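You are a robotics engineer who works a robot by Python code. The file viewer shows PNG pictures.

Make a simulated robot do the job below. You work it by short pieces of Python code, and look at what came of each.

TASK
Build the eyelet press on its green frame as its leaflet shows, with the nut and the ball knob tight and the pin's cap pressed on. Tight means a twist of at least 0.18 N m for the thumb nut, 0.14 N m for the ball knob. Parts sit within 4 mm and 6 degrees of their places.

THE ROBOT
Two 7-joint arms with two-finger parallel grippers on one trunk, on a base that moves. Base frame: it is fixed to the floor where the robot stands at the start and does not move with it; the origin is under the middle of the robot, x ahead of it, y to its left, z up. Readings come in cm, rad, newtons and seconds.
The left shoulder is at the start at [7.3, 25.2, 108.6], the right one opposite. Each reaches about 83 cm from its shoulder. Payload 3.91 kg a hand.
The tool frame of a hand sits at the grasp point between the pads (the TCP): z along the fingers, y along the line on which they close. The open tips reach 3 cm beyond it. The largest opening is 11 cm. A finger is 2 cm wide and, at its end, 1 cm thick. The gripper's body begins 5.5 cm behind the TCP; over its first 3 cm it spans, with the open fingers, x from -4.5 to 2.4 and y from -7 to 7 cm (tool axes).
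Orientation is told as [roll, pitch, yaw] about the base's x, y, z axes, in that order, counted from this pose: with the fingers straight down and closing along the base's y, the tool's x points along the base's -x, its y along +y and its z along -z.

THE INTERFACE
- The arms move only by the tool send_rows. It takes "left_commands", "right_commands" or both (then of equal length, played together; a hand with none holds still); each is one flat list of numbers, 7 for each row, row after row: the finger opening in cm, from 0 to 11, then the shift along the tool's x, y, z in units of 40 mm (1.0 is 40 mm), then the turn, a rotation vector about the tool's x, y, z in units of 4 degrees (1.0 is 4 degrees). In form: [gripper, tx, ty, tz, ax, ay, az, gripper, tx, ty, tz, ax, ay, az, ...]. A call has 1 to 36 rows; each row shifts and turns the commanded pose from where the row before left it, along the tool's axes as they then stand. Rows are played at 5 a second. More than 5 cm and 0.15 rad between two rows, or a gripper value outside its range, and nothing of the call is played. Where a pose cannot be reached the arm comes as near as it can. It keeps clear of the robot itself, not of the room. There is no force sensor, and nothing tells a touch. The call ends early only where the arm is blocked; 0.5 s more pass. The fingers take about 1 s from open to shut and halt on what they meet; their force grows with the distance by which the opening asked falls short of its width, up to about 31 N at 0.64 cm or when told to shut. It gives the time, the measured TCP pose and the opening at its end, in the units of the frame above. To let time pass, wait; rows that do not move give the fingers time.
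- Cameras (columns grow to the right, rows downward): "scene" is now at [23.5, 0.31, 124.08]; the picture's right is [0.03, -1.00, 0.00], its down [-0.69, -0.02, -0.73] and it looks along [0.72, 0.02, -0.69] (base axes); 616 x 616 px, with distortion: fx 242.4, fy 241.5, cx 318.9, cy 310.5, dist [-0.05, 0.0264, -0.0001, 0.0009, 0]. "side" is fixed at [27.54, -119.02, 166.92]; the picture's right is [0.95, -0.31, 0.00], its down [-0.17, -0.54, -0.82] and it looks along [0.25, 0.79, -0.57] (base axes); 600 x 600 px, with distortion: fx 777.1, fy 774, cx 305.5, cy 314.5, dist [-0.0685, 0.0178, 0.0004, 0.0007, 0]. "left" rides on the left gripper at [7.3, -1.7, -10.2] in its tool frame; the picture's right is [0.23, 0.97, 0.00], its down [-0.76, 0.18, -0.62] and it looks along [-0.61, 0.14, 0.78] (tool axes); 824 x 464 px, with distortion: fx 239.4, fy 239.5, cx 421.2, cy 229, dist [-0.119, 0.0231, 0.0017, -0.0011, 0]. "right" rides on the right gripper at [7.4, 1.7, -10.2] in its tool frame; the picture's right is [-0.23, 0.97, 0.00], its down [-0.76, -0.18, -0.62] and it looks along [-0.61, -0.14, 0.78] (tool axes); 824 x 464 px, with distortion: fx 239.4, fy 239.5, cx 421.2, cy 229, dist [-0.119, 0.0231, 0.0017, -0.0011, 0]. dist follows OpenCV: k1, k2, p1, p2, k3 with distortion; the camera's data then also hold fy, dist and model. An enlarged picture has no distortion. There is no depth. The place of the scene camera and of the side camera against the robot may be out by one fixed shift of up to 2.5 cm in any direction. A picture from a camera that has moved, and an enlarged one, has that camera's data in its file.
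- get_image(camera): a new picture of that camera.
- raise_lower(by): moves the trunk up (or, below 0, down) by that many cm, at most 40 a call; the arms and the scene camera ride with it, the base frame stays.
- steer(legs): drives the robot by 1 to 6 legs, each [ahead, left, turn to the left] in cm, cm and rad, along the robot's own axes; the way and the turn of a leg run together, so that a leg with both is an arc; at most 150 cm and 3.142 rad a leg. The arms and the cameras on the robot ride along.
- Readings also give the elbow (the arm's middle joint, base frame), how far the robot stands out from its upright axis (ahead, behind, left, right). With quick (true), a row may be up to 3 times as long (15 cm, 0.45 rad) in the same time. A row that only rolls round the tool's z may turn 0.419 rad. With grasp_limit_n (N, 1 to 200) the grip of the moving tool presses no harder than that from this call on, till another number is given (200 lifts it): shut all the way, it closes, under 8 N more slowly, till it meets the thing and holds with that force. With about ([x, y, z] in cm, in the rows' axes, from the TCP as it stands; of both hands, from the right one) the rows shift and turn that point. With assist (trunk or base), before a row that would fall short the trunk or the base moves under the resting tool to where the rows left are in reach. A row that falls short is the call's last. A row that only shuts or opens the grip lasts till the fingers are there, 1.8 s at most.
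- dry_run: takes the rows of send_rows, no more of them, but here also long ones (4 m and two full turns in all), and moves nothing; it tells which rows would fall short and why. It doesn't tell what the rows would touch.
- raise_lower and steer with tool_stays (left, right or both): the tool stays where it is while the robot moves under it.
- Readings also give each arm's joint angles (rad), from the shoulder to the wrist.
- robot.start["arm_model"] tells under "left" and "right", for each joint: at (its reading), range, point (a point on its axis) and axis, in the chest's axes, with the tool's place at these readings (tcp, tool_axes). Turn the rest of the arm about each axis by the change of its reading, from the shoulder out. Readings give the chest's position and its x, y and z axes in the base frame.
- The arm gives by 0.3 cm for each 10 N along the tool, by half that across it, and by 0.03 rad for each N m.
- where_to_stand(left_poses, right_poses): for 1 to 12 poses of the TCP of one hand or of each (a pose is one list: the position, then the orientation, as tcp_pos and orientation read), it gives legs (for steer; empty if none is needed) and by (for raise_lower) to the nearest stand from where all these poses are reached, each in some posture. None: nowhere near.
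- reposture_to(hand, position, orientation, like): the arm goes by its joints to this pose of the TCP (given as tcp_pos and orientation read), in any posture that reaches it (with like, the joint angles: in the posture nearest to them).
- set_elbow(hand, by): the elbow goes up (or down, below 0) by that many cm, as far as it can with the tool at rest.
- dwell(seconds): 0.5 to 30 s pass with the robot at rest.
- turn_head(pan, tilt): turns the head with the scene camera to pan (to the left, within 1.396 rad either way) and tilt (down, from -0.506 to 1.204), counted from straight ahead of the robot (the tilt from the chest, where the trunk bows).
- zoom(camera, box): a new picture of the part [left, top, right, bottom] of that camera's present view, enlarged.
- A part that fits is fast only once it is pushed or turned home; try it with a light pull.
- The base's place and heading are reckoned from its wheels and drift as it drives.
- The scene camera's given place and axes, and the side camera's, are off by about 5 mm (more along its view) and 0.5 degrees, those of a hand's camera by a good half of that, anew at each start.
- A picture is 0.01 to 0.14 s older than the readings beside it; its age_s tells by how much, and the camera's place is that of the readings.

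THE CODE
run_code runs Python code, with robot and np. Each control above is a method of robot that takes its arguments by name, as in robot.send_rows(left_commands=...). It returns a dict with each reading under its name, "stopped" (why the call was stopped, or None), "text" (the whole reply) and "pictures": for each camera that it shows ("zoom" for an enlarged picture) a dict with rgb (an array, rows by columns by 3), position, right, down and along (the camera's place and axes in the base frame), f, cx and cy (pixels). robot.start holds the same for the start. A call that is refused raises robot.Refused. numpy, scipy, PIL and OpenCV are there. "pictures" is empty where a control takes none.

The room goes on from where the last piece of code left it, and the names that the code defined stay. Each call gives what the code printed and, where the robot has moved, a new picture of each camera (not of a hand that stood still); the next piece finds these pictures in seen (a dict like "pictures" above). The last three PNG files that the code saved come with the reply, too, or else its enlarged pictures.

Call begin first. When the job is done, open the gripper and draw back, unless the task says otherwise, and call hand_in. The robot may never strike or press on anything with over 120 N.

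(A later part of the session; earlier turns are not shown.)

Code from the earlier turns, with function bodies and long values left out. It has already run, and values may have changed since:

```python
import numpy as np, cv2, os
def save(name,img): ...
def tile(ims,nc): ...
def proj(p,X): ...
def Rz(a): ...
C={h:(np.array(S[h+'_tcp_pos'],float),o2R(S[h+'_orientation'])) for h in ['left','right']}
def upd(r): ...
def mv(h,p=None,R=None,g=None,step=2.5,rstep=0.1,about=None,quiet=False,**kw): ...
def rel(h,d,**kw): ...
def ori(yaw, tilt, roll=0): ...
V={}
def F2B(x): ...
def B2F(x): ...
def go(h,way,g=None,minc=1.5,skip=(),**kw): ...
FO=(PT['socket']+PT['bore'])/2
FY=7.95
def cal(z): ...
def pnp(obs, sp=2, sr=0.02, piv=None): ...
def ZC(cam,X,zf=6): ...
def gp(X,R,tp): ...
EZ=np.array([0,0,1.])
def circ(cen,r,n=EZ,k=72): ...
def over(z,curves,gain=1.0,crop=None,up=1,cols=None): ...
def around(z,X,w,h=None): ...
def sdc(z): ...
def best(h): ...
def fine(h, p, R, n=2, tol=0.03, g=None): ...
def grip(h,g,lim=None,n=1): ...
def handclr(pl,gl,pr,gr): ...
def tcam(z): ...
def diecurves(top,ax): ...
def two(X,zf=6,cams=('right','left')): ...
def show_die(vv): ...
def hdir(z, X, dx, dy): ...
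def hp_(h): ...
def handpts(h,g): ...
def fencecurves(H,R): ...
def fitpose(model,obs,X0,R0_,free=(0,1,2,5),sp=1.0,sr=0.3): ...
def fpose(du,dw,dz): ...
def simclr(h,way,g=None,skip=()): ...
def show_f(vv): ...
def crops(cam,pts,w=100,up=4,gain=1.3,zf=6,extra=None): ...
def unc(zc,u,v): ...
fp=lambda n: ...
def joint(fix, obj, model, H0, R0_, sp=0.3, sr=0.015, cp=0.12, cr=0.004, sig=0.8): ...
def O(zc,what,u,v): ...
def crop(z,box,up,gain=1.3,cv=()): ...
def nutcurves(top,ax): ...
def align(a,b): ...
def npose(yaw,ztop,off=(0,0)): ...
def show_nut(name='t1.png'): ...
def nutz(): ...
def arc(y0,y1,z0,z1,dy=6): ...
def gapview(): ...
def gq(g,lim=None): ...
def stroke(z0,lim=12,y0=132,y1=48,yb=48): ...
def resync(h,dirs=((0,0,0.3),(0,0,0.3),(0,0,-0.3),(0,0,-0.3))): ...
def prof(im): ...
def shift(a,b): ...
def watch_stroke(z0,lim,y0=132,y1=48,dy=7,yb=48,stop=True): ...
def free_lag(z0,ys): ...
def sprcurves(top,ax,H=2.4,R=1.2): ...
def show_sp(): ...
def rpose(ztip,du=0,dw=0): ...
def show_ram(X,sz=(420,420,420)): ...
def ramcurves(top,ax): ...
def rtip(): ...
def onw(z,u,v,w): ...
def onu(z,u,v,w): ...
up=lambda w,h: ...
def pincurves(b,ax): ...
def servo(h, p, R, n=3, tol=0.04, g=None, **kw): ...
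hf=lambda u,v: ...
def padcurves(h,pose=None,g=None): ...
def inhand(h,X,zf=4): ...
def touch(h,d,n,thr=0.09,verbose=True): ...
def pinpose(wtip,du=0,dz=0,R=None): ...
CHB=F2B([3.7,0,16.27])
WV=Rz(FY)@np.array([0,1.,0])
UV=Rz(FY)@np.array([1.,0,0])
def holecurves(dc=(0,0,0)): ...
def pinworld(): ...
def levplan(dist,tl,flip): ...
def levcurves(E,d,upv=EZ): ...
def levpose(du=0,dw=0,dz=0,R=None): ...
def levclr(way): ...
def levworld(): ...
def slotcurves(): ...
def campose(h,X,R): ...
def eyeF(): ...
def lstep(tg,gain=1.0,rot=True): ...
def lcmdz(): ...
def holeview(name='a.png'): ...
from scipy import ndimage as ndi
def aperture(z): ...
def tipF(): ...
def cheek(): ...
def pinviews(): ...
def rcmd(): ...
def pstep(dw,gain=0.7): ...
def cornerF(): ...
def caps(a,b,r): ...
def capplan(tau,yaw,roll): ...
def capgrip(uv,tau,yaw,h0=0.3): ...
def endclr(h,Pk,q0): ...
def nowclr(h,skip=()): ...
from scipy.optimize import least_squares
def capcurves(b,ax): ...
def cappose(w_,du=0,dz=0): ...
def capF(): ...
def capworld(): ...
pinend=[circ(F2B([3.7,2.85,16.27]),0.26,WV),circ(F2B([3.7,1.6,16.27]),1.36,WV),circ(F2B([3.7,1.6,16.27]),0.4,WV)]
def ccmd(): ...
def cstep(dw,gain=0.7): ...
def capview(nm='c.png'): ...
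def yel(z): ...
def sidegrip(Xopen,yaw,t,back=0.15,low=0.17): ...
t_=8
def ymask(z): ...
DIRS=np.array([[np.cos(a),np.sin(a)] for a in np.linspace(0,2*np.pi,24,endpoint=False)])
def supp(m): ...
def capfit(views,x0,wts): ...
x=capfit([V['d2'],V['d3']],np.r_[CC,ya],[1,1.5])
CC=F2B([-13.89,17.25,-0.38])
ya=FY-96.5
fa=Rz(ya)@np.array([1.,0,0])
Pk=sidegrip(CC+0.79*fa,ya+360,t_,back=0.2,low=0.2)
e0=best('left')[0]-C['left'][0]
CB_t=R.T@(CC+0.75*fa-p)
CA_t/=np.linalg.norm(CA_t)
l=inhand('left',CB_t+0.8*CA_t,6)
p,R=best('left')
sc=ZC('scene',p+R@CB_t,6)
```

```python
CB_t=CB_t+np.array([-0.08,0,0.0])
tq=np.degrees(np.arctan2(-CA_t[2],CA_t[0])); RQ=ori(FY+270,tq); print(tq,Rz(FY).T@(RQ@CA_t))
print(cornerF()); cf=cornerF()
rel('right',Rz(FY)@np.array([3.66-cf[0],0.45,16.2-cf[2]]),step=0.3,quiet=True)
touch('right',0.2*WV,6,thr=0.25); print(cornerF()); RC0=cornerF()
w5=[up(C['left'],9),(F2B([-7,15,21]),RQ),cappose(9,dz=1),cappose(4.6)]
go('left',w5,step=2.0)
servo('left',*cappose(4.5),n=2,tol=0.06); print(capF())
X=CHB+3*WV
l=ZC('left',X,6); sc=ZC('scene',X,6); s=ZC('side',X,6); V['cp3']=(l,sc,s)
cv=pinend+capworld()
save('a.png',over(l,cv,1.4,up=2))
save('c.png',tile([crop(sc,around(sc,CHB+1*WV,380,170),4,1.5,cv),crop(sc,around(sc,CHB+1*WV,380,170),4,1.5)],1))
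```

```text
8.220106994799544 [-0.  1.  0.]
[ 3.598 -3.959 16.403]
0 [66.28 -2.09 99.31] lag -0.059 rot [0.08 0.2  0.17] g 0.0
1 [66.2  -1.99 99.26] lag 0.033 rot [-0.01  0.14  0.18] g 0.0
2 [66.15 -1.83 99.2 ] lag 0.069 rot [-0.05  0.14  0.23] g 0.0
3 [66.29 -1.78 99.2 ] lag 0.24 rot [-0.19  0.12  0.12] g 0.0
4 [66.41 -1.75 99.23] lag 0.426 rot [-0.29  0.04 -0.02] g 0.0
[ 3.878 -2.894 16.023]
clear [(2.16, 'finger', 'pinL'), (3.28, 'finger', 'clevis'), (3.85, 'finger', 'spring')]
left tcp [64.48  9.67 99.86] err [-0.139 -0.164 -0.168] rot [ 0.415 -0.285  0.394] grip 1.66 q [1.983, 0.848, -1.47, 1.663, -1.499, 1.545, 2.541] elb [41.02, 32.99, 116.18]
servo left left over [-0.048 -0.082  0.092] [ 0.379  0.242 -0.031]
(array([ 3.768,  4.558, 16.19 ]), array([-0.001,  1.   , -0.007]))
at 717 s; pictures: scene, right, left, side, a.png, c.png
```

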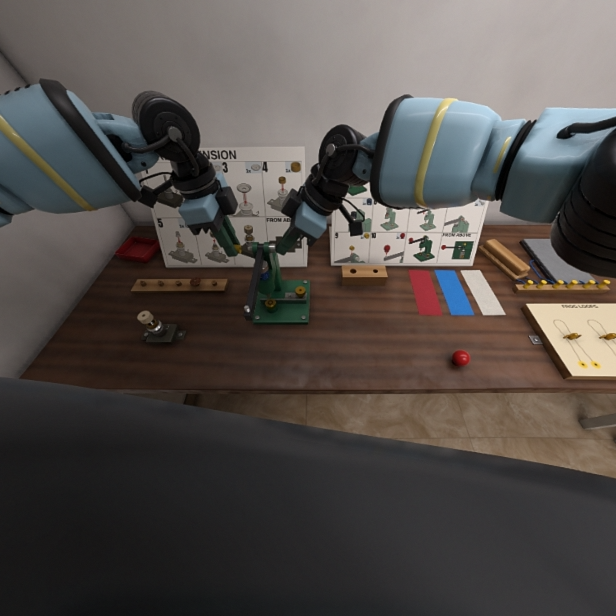

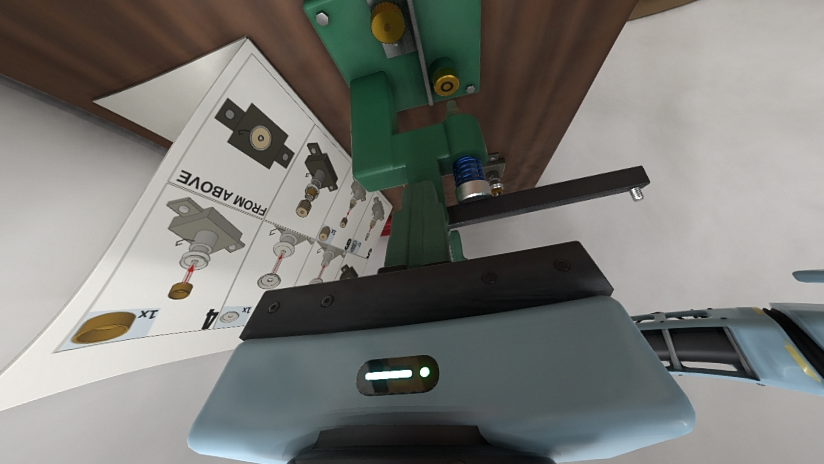

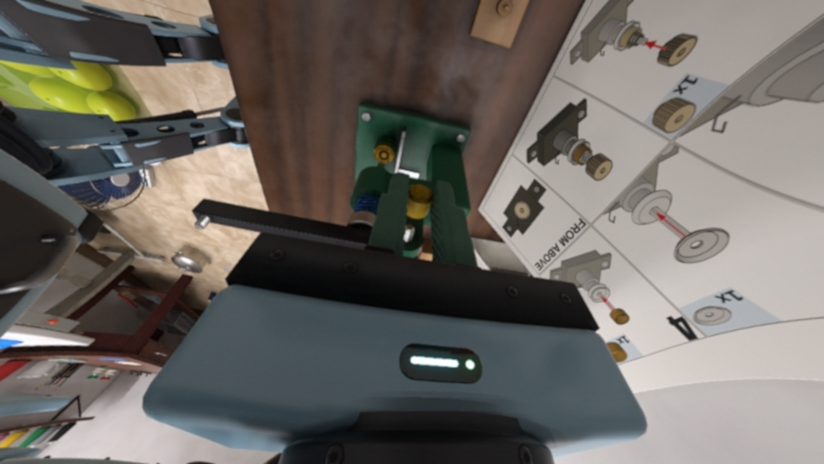

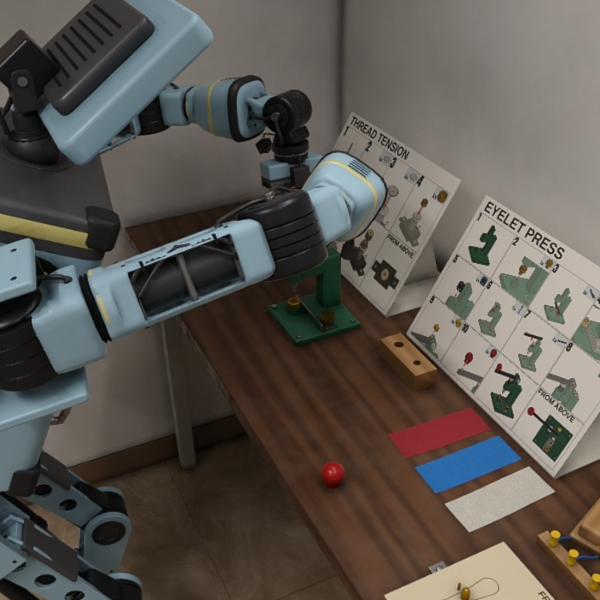

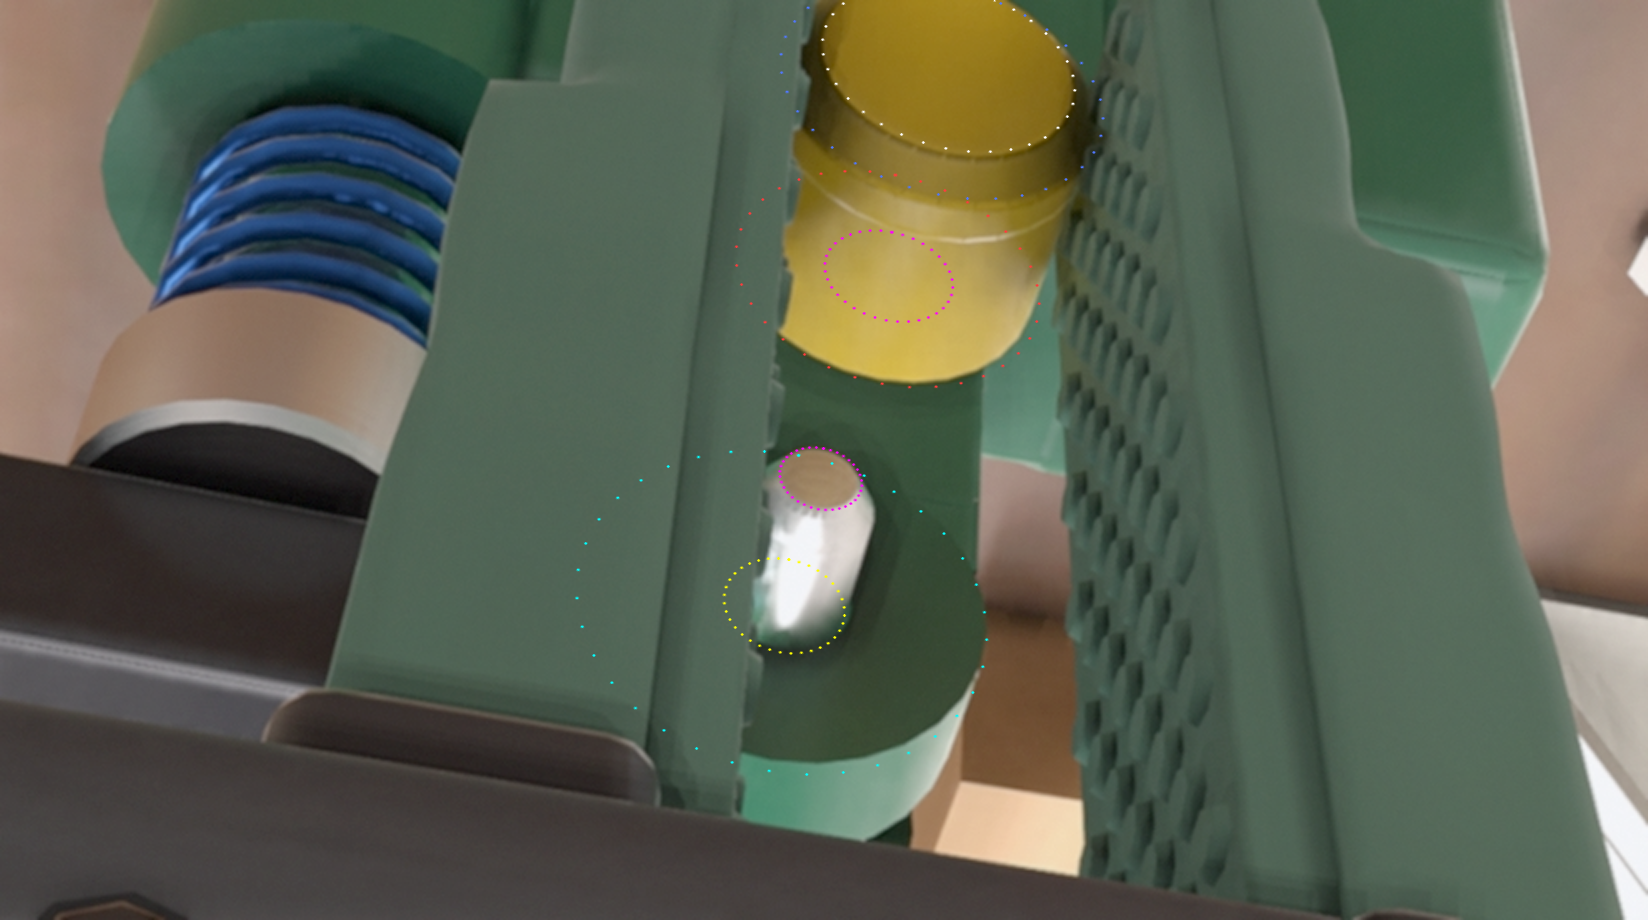

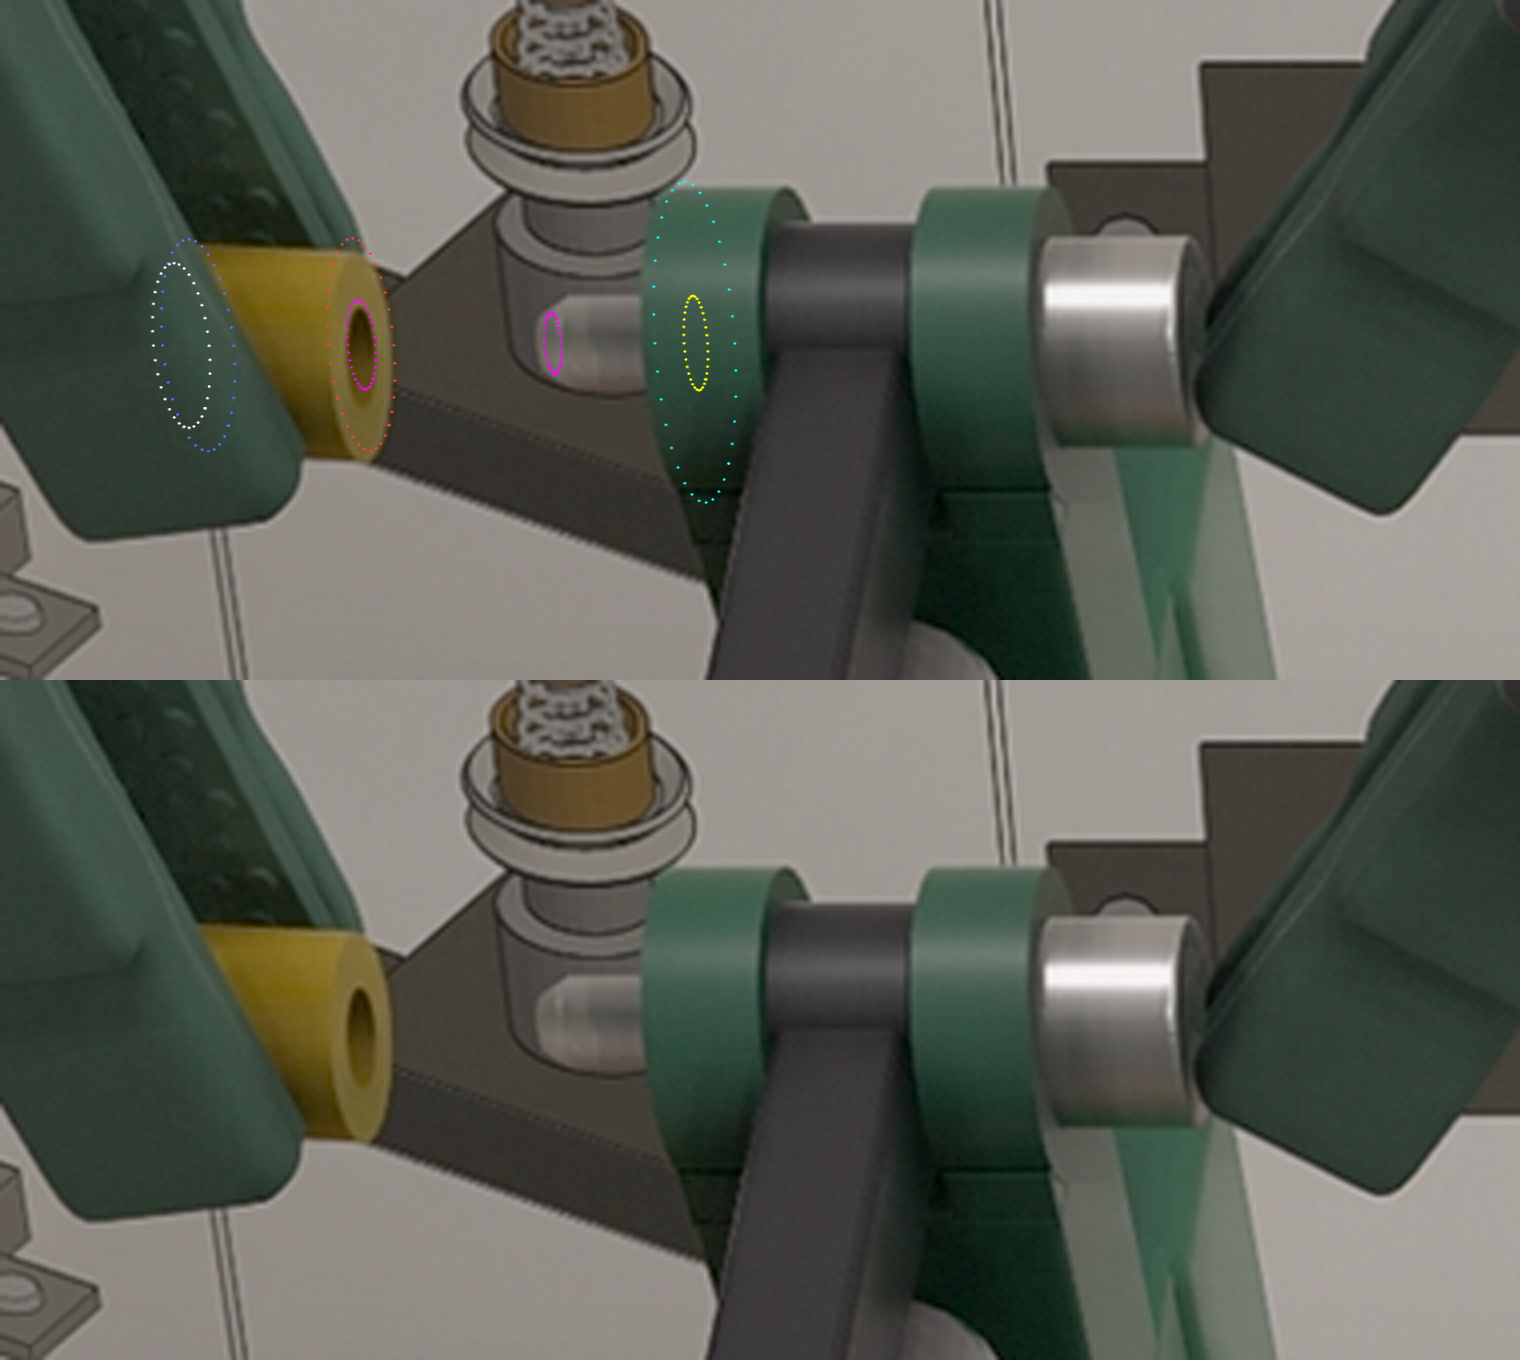

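```python
p,R=best('left')
CB_t=CB_t+R.T@(np.array([0,0,-0.13])-0.03*UV-0.04*WV)
a_=np.radians(4.2); CA_t=R.T@(np.cos(a_)*WV+np.sin(a_)*EZ); CA_t[1]=0; CA_t/=np.linalg.norm(CA_t)
tq=np.degrees(np.arctan2(-CA_t[2],CA_t[0])); RQ=ori(FY+270,tq); print(tq,CB_t)
e0=best('left')[0]-C['left'][0]; t=cappose(3.9); mv('left',t[0]-e0,t[1],step=0.5,quiet=True); servo('left',*cappose(3.5,0,0.0),n=2,tol=0.05); print(capF())
def capview(nm='c.png'):
    l=ZC('left',CHB+3*WV,6); sc=ZC('scene',CHB,6)
    save(nm,tile([crop(sc,around(sc,CHB,380,170),4,1.5),crop(l,[150,0,700,460],1.8,1.4,pinend[:2]+capworld()[:1])],1)); return l,sc
l,sc=capview()
```

```text
12.828948785011136 [-1.365 -0.03   2.731]
servo left left over [ 0.026 -0.014  0.037] [-0.126 -0.299  0.094]
(array([ 3.661,  3.524, 16.228]), array([0.002, 1.   , 0.003]))
at 719 s; pictures: scene, left, side, c.png
```

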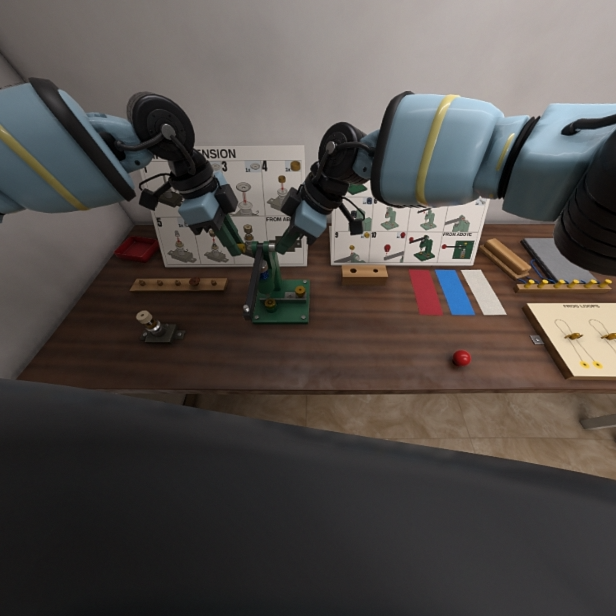

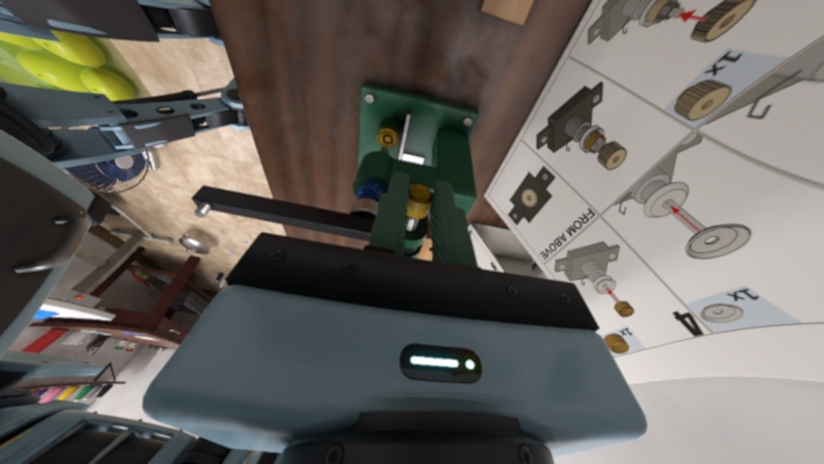

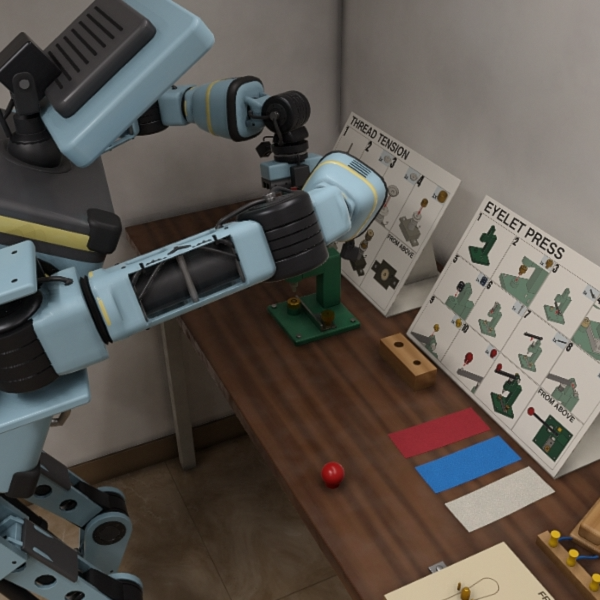

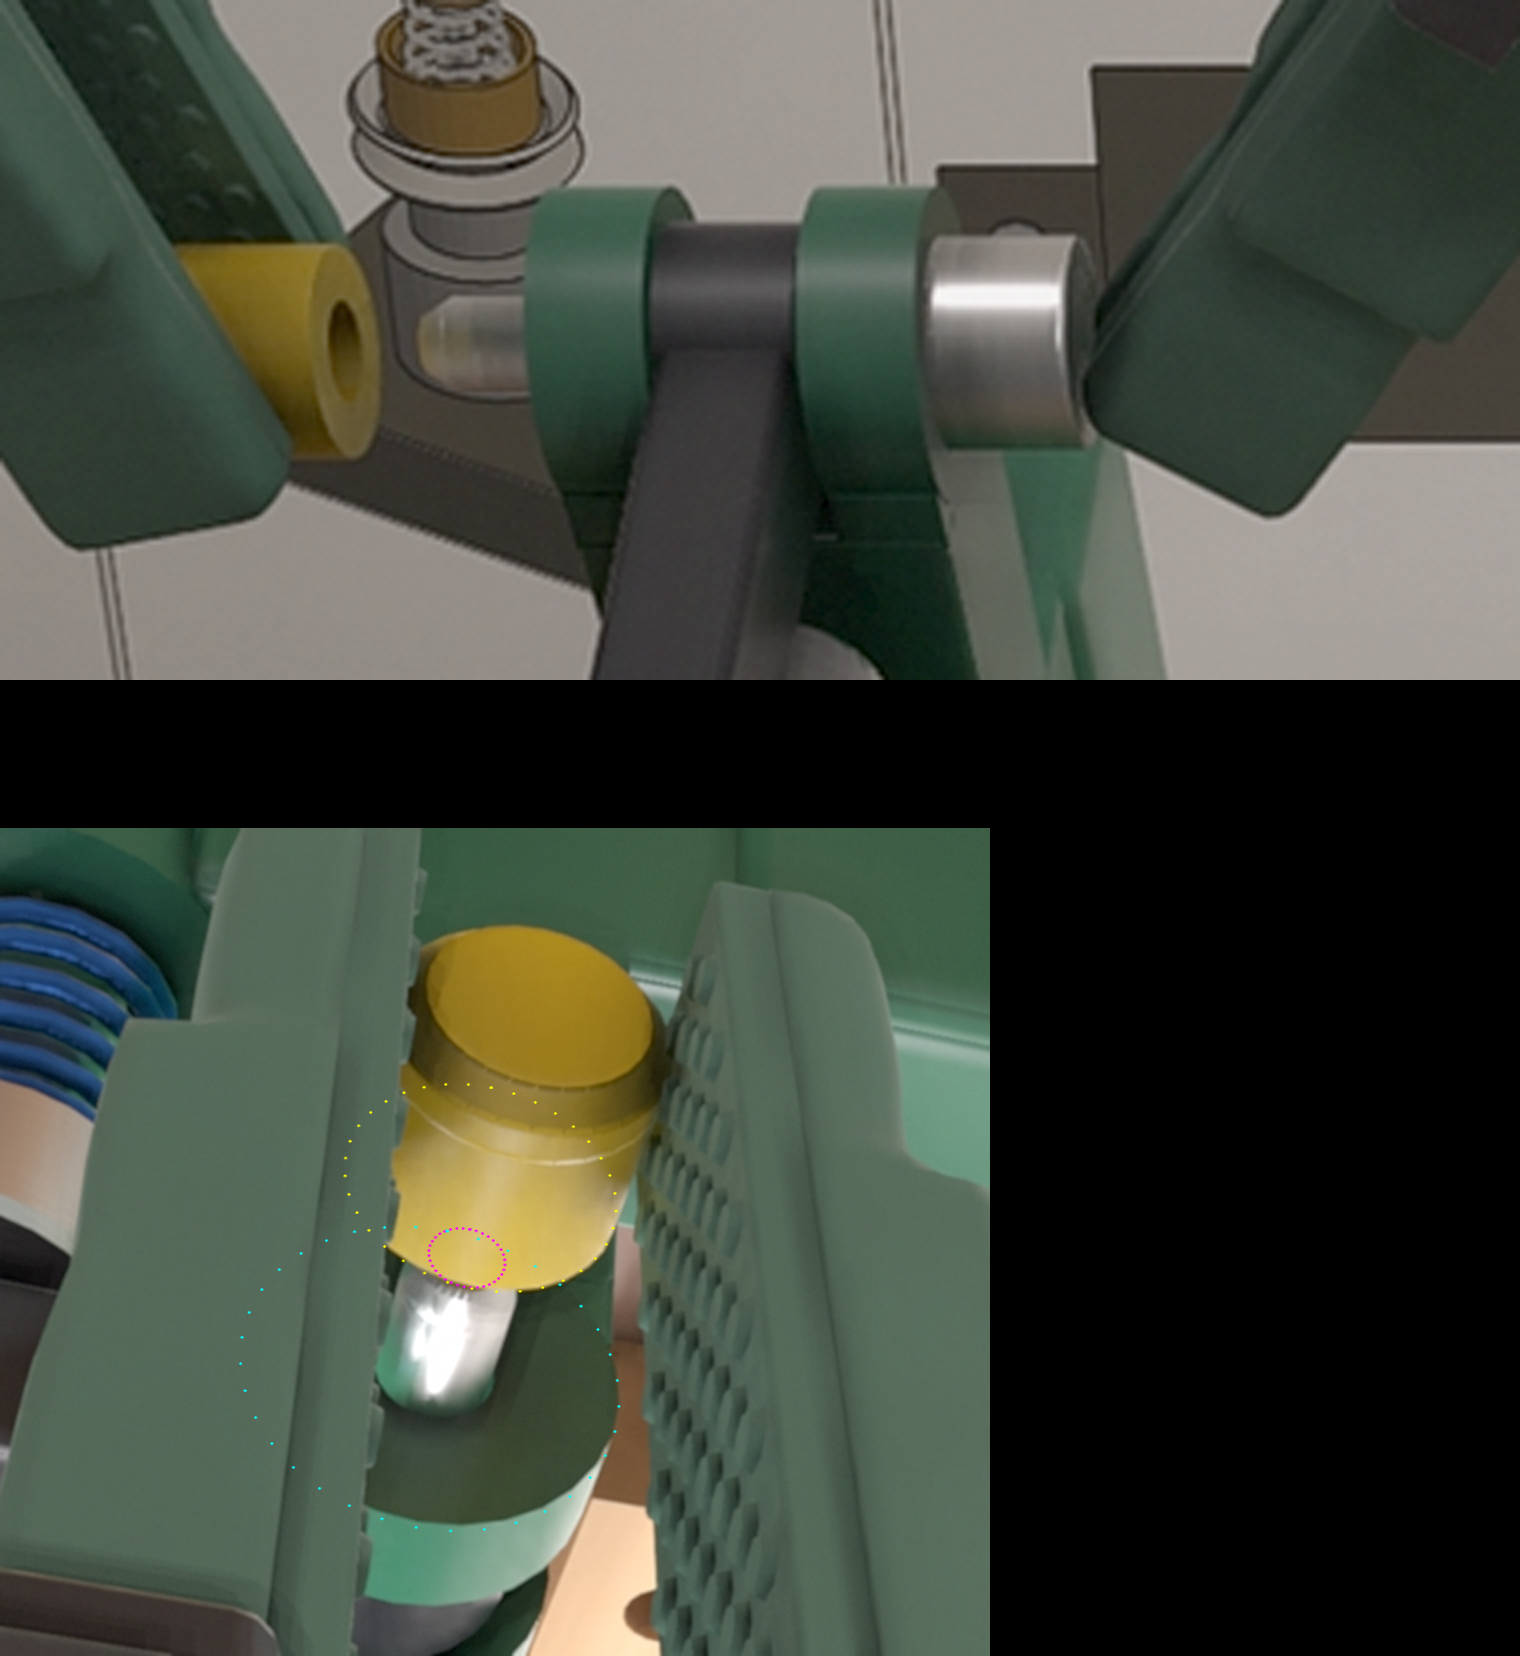

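```python
CT_=np.array([3.69,16.30]); CW0=capF()[0][1]-ccmd()[1]
cstep(-0.3,1.0); cstep(-0.2,0.7)
for i in range(3):
    lag,t=cstep(-0.2,0.4)
    if lag>0.3: break
l,sc=capview()
```

```text
cap [ 3.831  3.258 16.343] ax [0.001 1.    0.003] lag 0.03 cmd [ 3.89  3.17 16.46] right [-0.02 -0.   -0.01] g 1.66
cap [ 3.755  2.918 16.359] ax [0.001 1.    0.003] lag -0.11 cmd [ 3.79  2.97 16.43] right [-0.02 -0.01 -0.01] g 1.66
cap [ 3.613  2.758 16.354] ax [0.002 1.    0.003] lag -0.07 cmd [ 3.77  2.77 16.4 ] right [-0.01 -0.01 -0.02] g 1.66
cap [ 3.714  2.597 16.307] ax [0.001 1.    0.004] lag -0.03 cmd [ 3.8   2.57 16.38] right [-0.01 -0.   -0.02] g 1.66
cap [ 3.632  2.409 16.208] ax [0.002 1.    0.002] lag -0.01 cmd [ 3.79  2.37 16.38] right [-0.01 -0.   -0.02] g 1.66
at 722 s; pictures: scene, left, side, c.png
```

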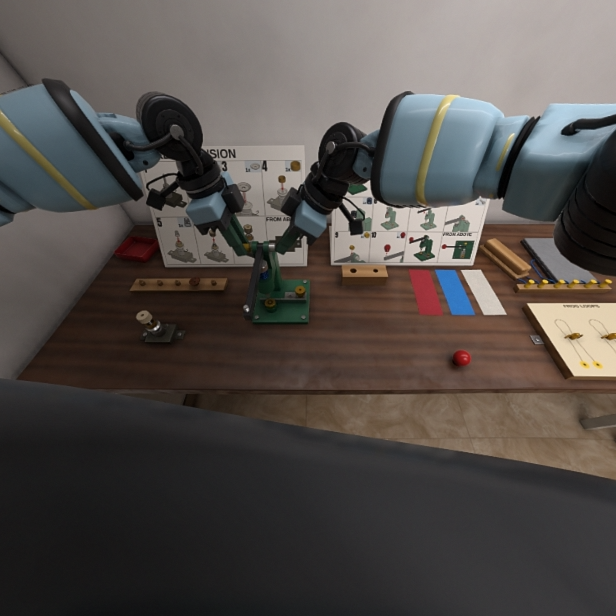

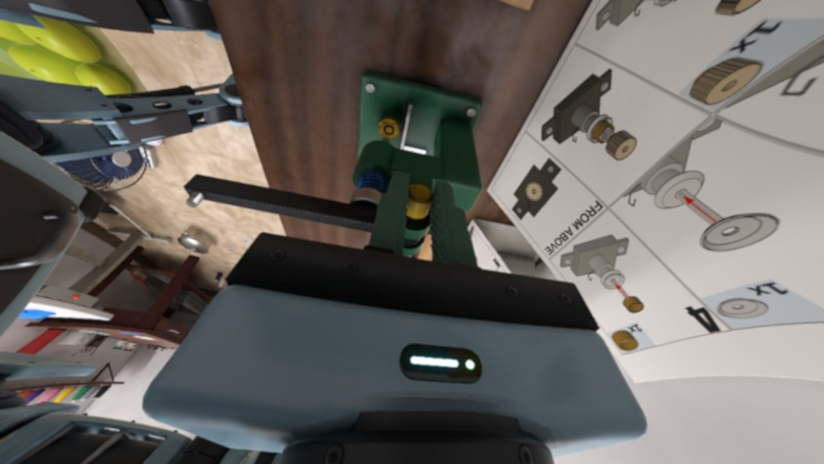

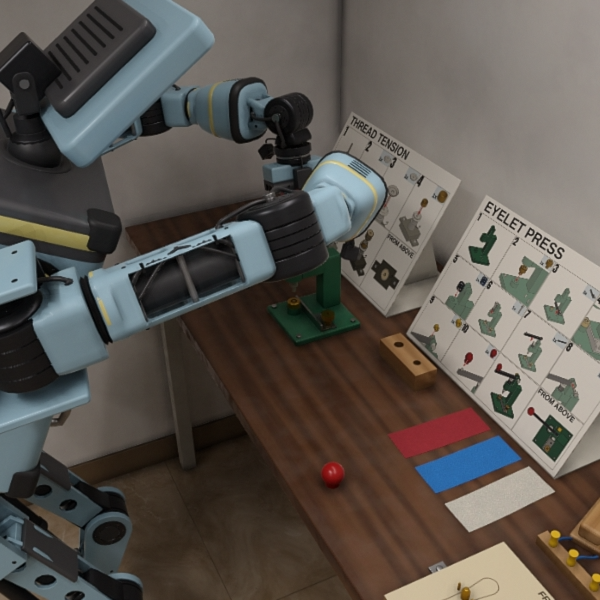

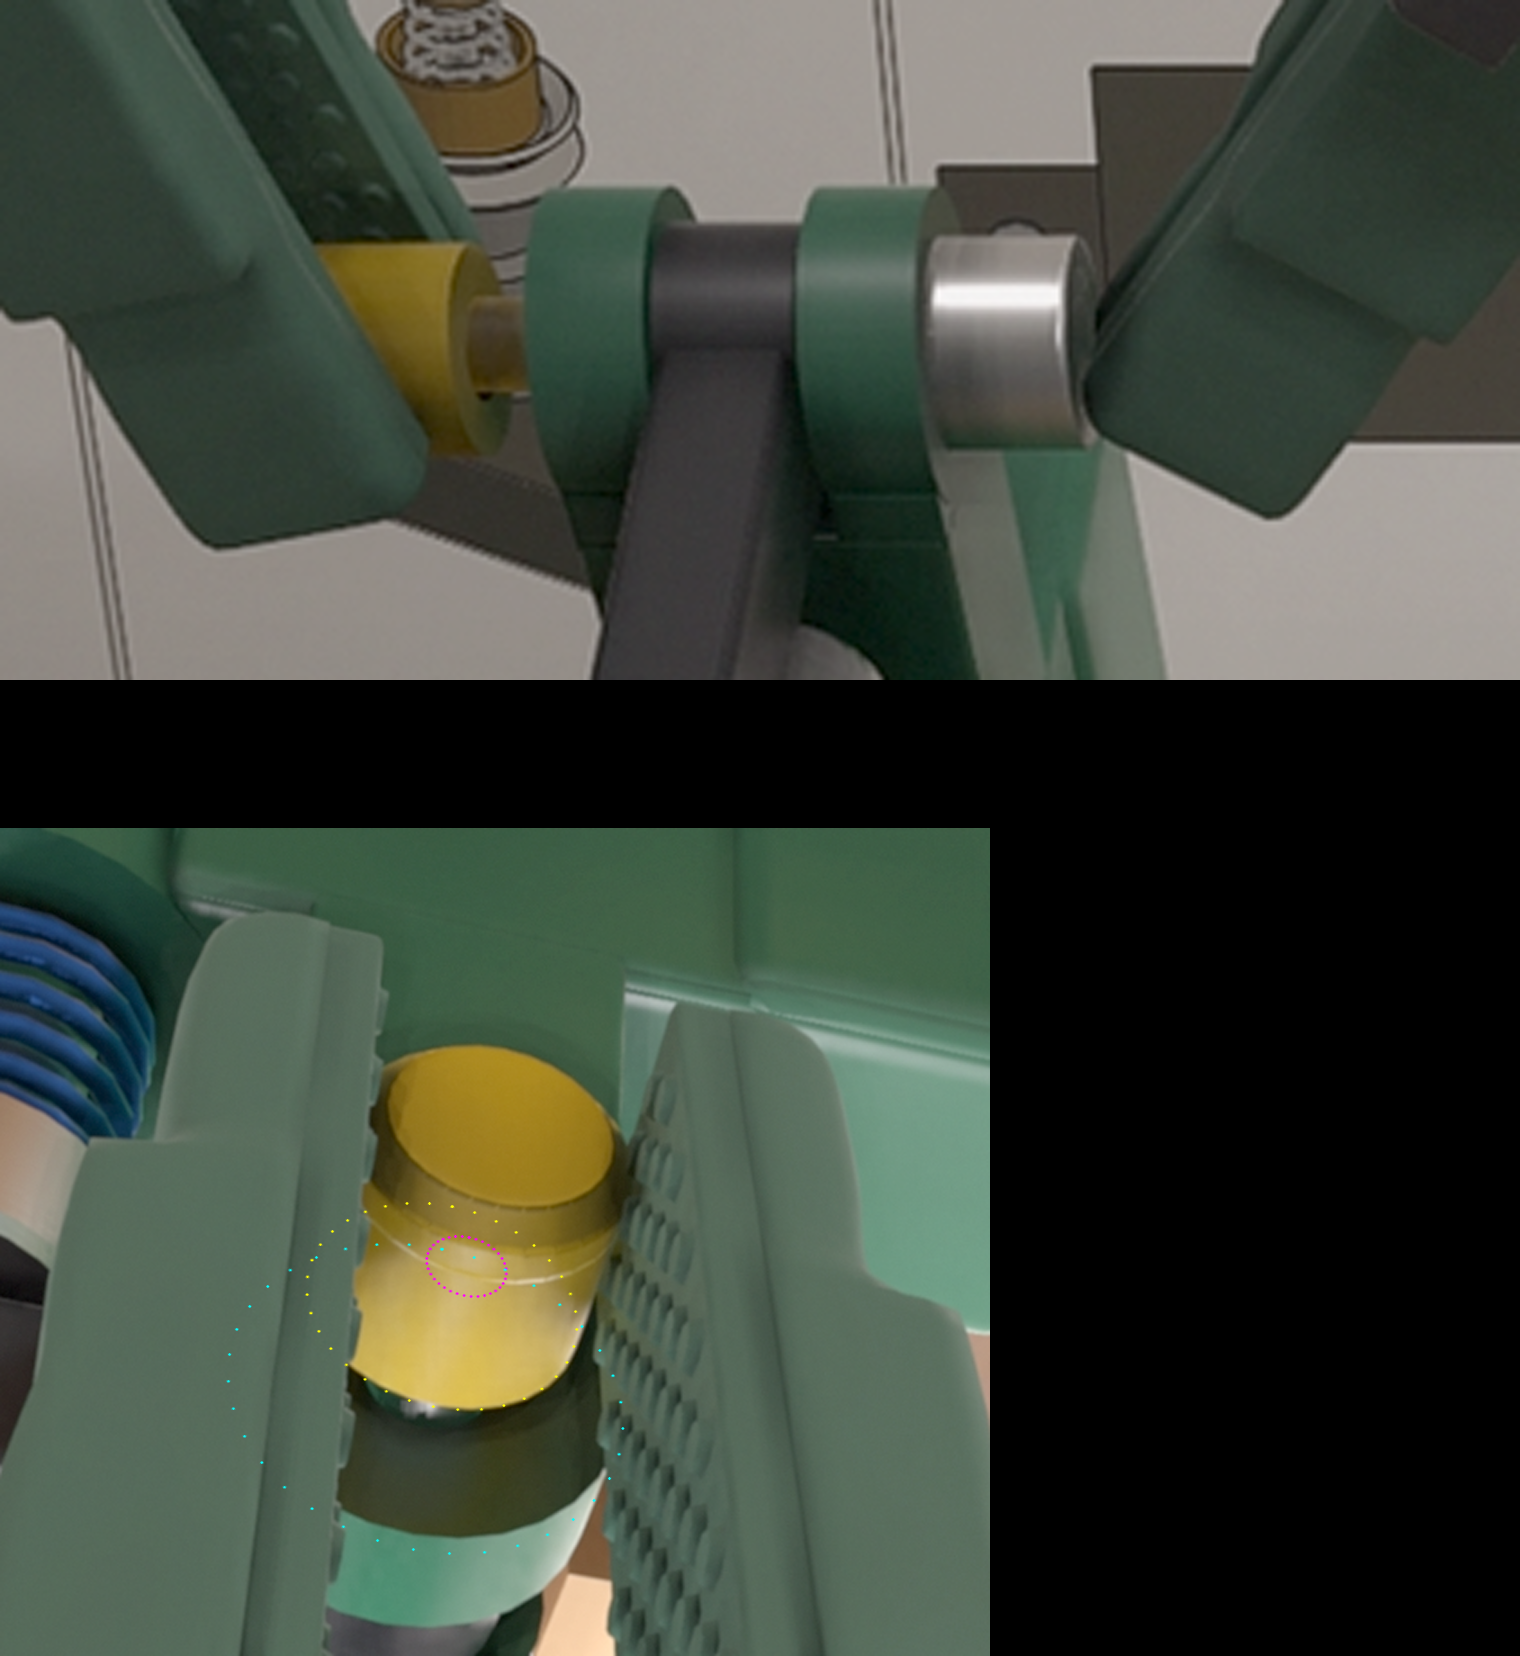

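```python
rel('left',Rz(FY)@np.array([0.02,0,0.02]),quiet=True)
for i in range(8):
    lag,t=cstep(-0.2,0.0)
    if lag>0.5: break
upd(robot.dwell(seconds=0.6))
l,sc=capview(); V['cp5']=(l,sc)
```

```text
cap [ 3.677  2.335 16.268] ax [0.001 1.    0.002] lag 0.11 cmd [ 3.81  2.17 16.4 ] right [-0.01 -0.   -0.02] g 1.66
cap [ 3.587  2.14  16.224] ax [0.001 1.    0.003] lag 0.12 cmd [ 3.81  1.97 16.4 ] right [-0.01 -0.03 -0.02] g 1.66
cap [ 3.642  1.975 16.282] ax [0.002 1.    0.004] lag 0.15 cmd [ 3.81  1.77 16.4 ] right [-0.01 -0.03 -0.03] g 1.66
cap [ 3.649  1.662 16.305] ax [0.002 1.    0.003] lag 0.04 cmd [ 3.81  1.57 16.4 ] right [-0.02 -0.03 -0.03] g 1.66
cap [ 3.644  1.618 16.316] ax [0.002 1.    0.006] lag 0.19 cmd [ 3.81  1.37 16.4 ] right [-0.01 -0.03 -0.03] g 1.66
cap [ 3.682  1.713 16.314] ax [-0.005  1.     0.008] lag 0.49 cmd [ 3.81  1.17 16.4 ] right [-0.03  0.05 -0.01] g 1.66
cap [ 3.671  1.703 16.294] ax [-0.008  1.     0.012] lag 0.68 cmd [ 3.81  0.97 16.4 ] right [-0.02  0.06 -0.01] g 1.66
at 726 s; pictures: scene, left, side, c.png
```

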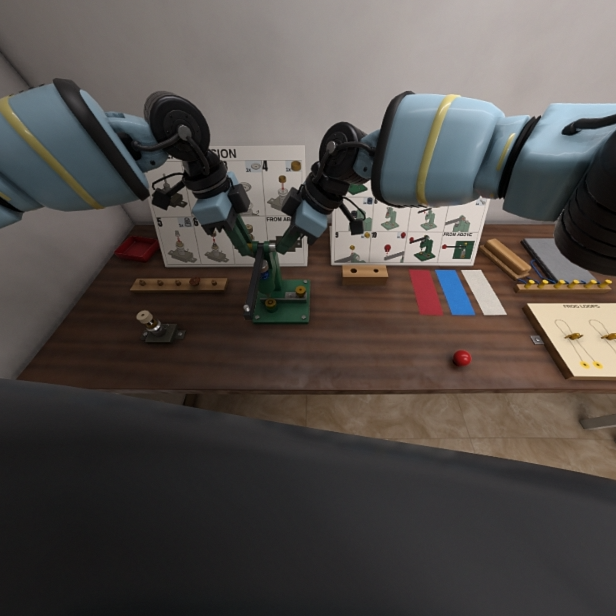

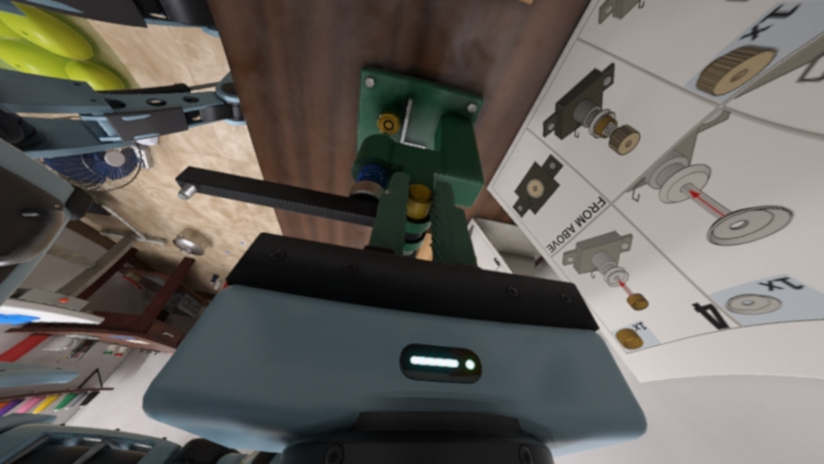

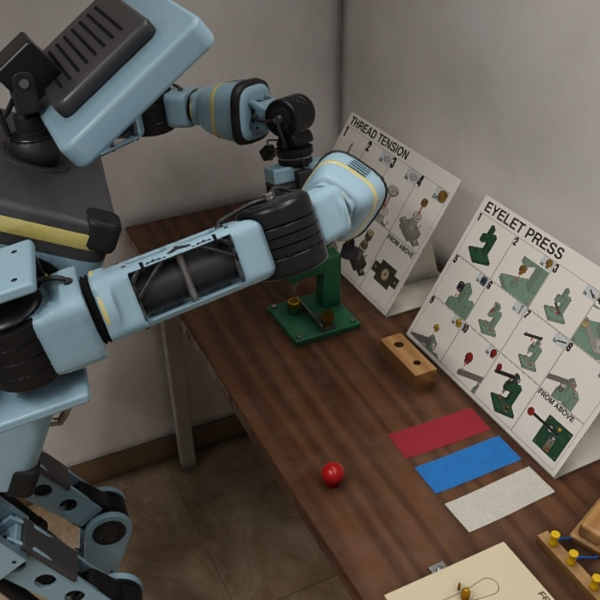

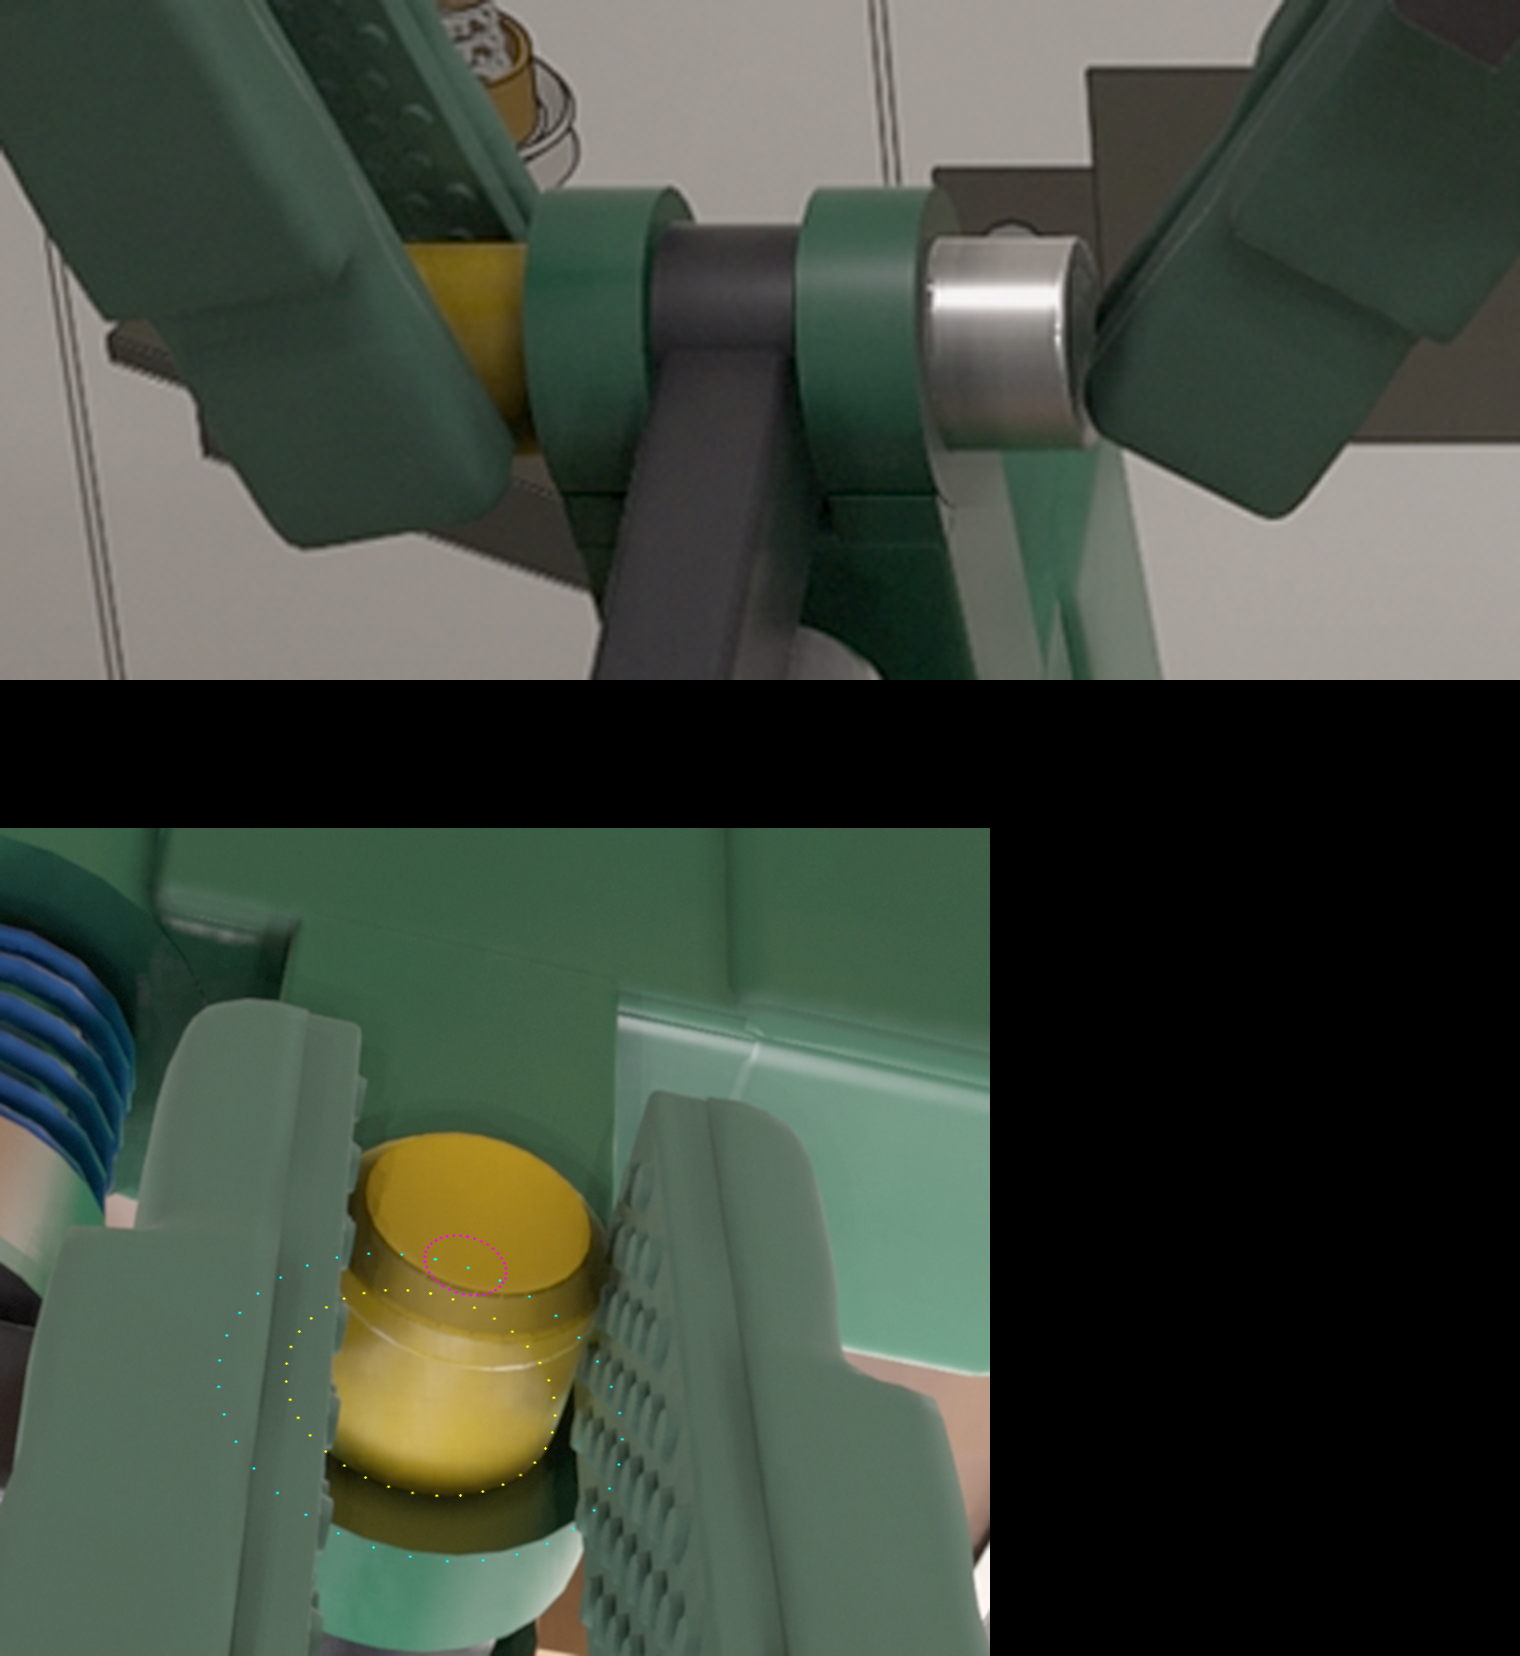

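```python
cstep(0.2,0.0); lag,t=cstep(0.2,0.0)
grip('left',0,1.5,n=4)
la=ZC('left',CHB+2.5*WV,6); sa=ZC('scene',CHB,6)
cstep(0.3,0.0); cstep(0.25,0.0); cstep(0.2,0.0)
lb=ZC('left',CHB+2.5*WV,6); sb=ZC('scene',CHB,6)
save('c.png',tile([crop(x,around(x,CHB,300,120),4,1.5) for x in (sa,sb)],1))
save('a.png',tile([crop(x,[200,20,650,440],1.8,1.4) for x in (la,lb)],2))
```

```text
cap [ 3.715  1.656 16.279] ax [-0.002  1.     0.007] lag 0.43 cmd [ 3.81  1.17 16.4 ] right [-0.03  0.03  0.01] g 1.66
cap [ 3.664  1.713 16.281] ax [-0.003  1.     0.005] lag 0.29 cmd [ 3.81  1.37 16.4 ] right [-0.02  0.03 -0.  ] g 1.66
grip left 1.76 err [-0.179  0.21  -0.031] [0.518 0.119 0.542]
cap [ 3.646  1.656 16.324] ax [-0.004  1.    -0.003] lag -0.07 cmd [ 3.81  1.67 16.4 ] right [ 0.02 -0.01  0.06] g 1.76
cap [ 3.663  1.998 16.185] ax [-0.     1.    -0.006] lag 0.02 cmd [ 3.81  1.92 16.4 ] right [-0.02  0.01  0.05] g 1.78
cap [ 3.652  2.086 16.238] ax [-0.001  1.    -0.007] lag -0.09 cmd [ 3.81  2.12 16.4 ] right [-0.02  0.01  0.05] g 1.78
at 730 s; pictures: scene, left, side, c.png, a.png
```

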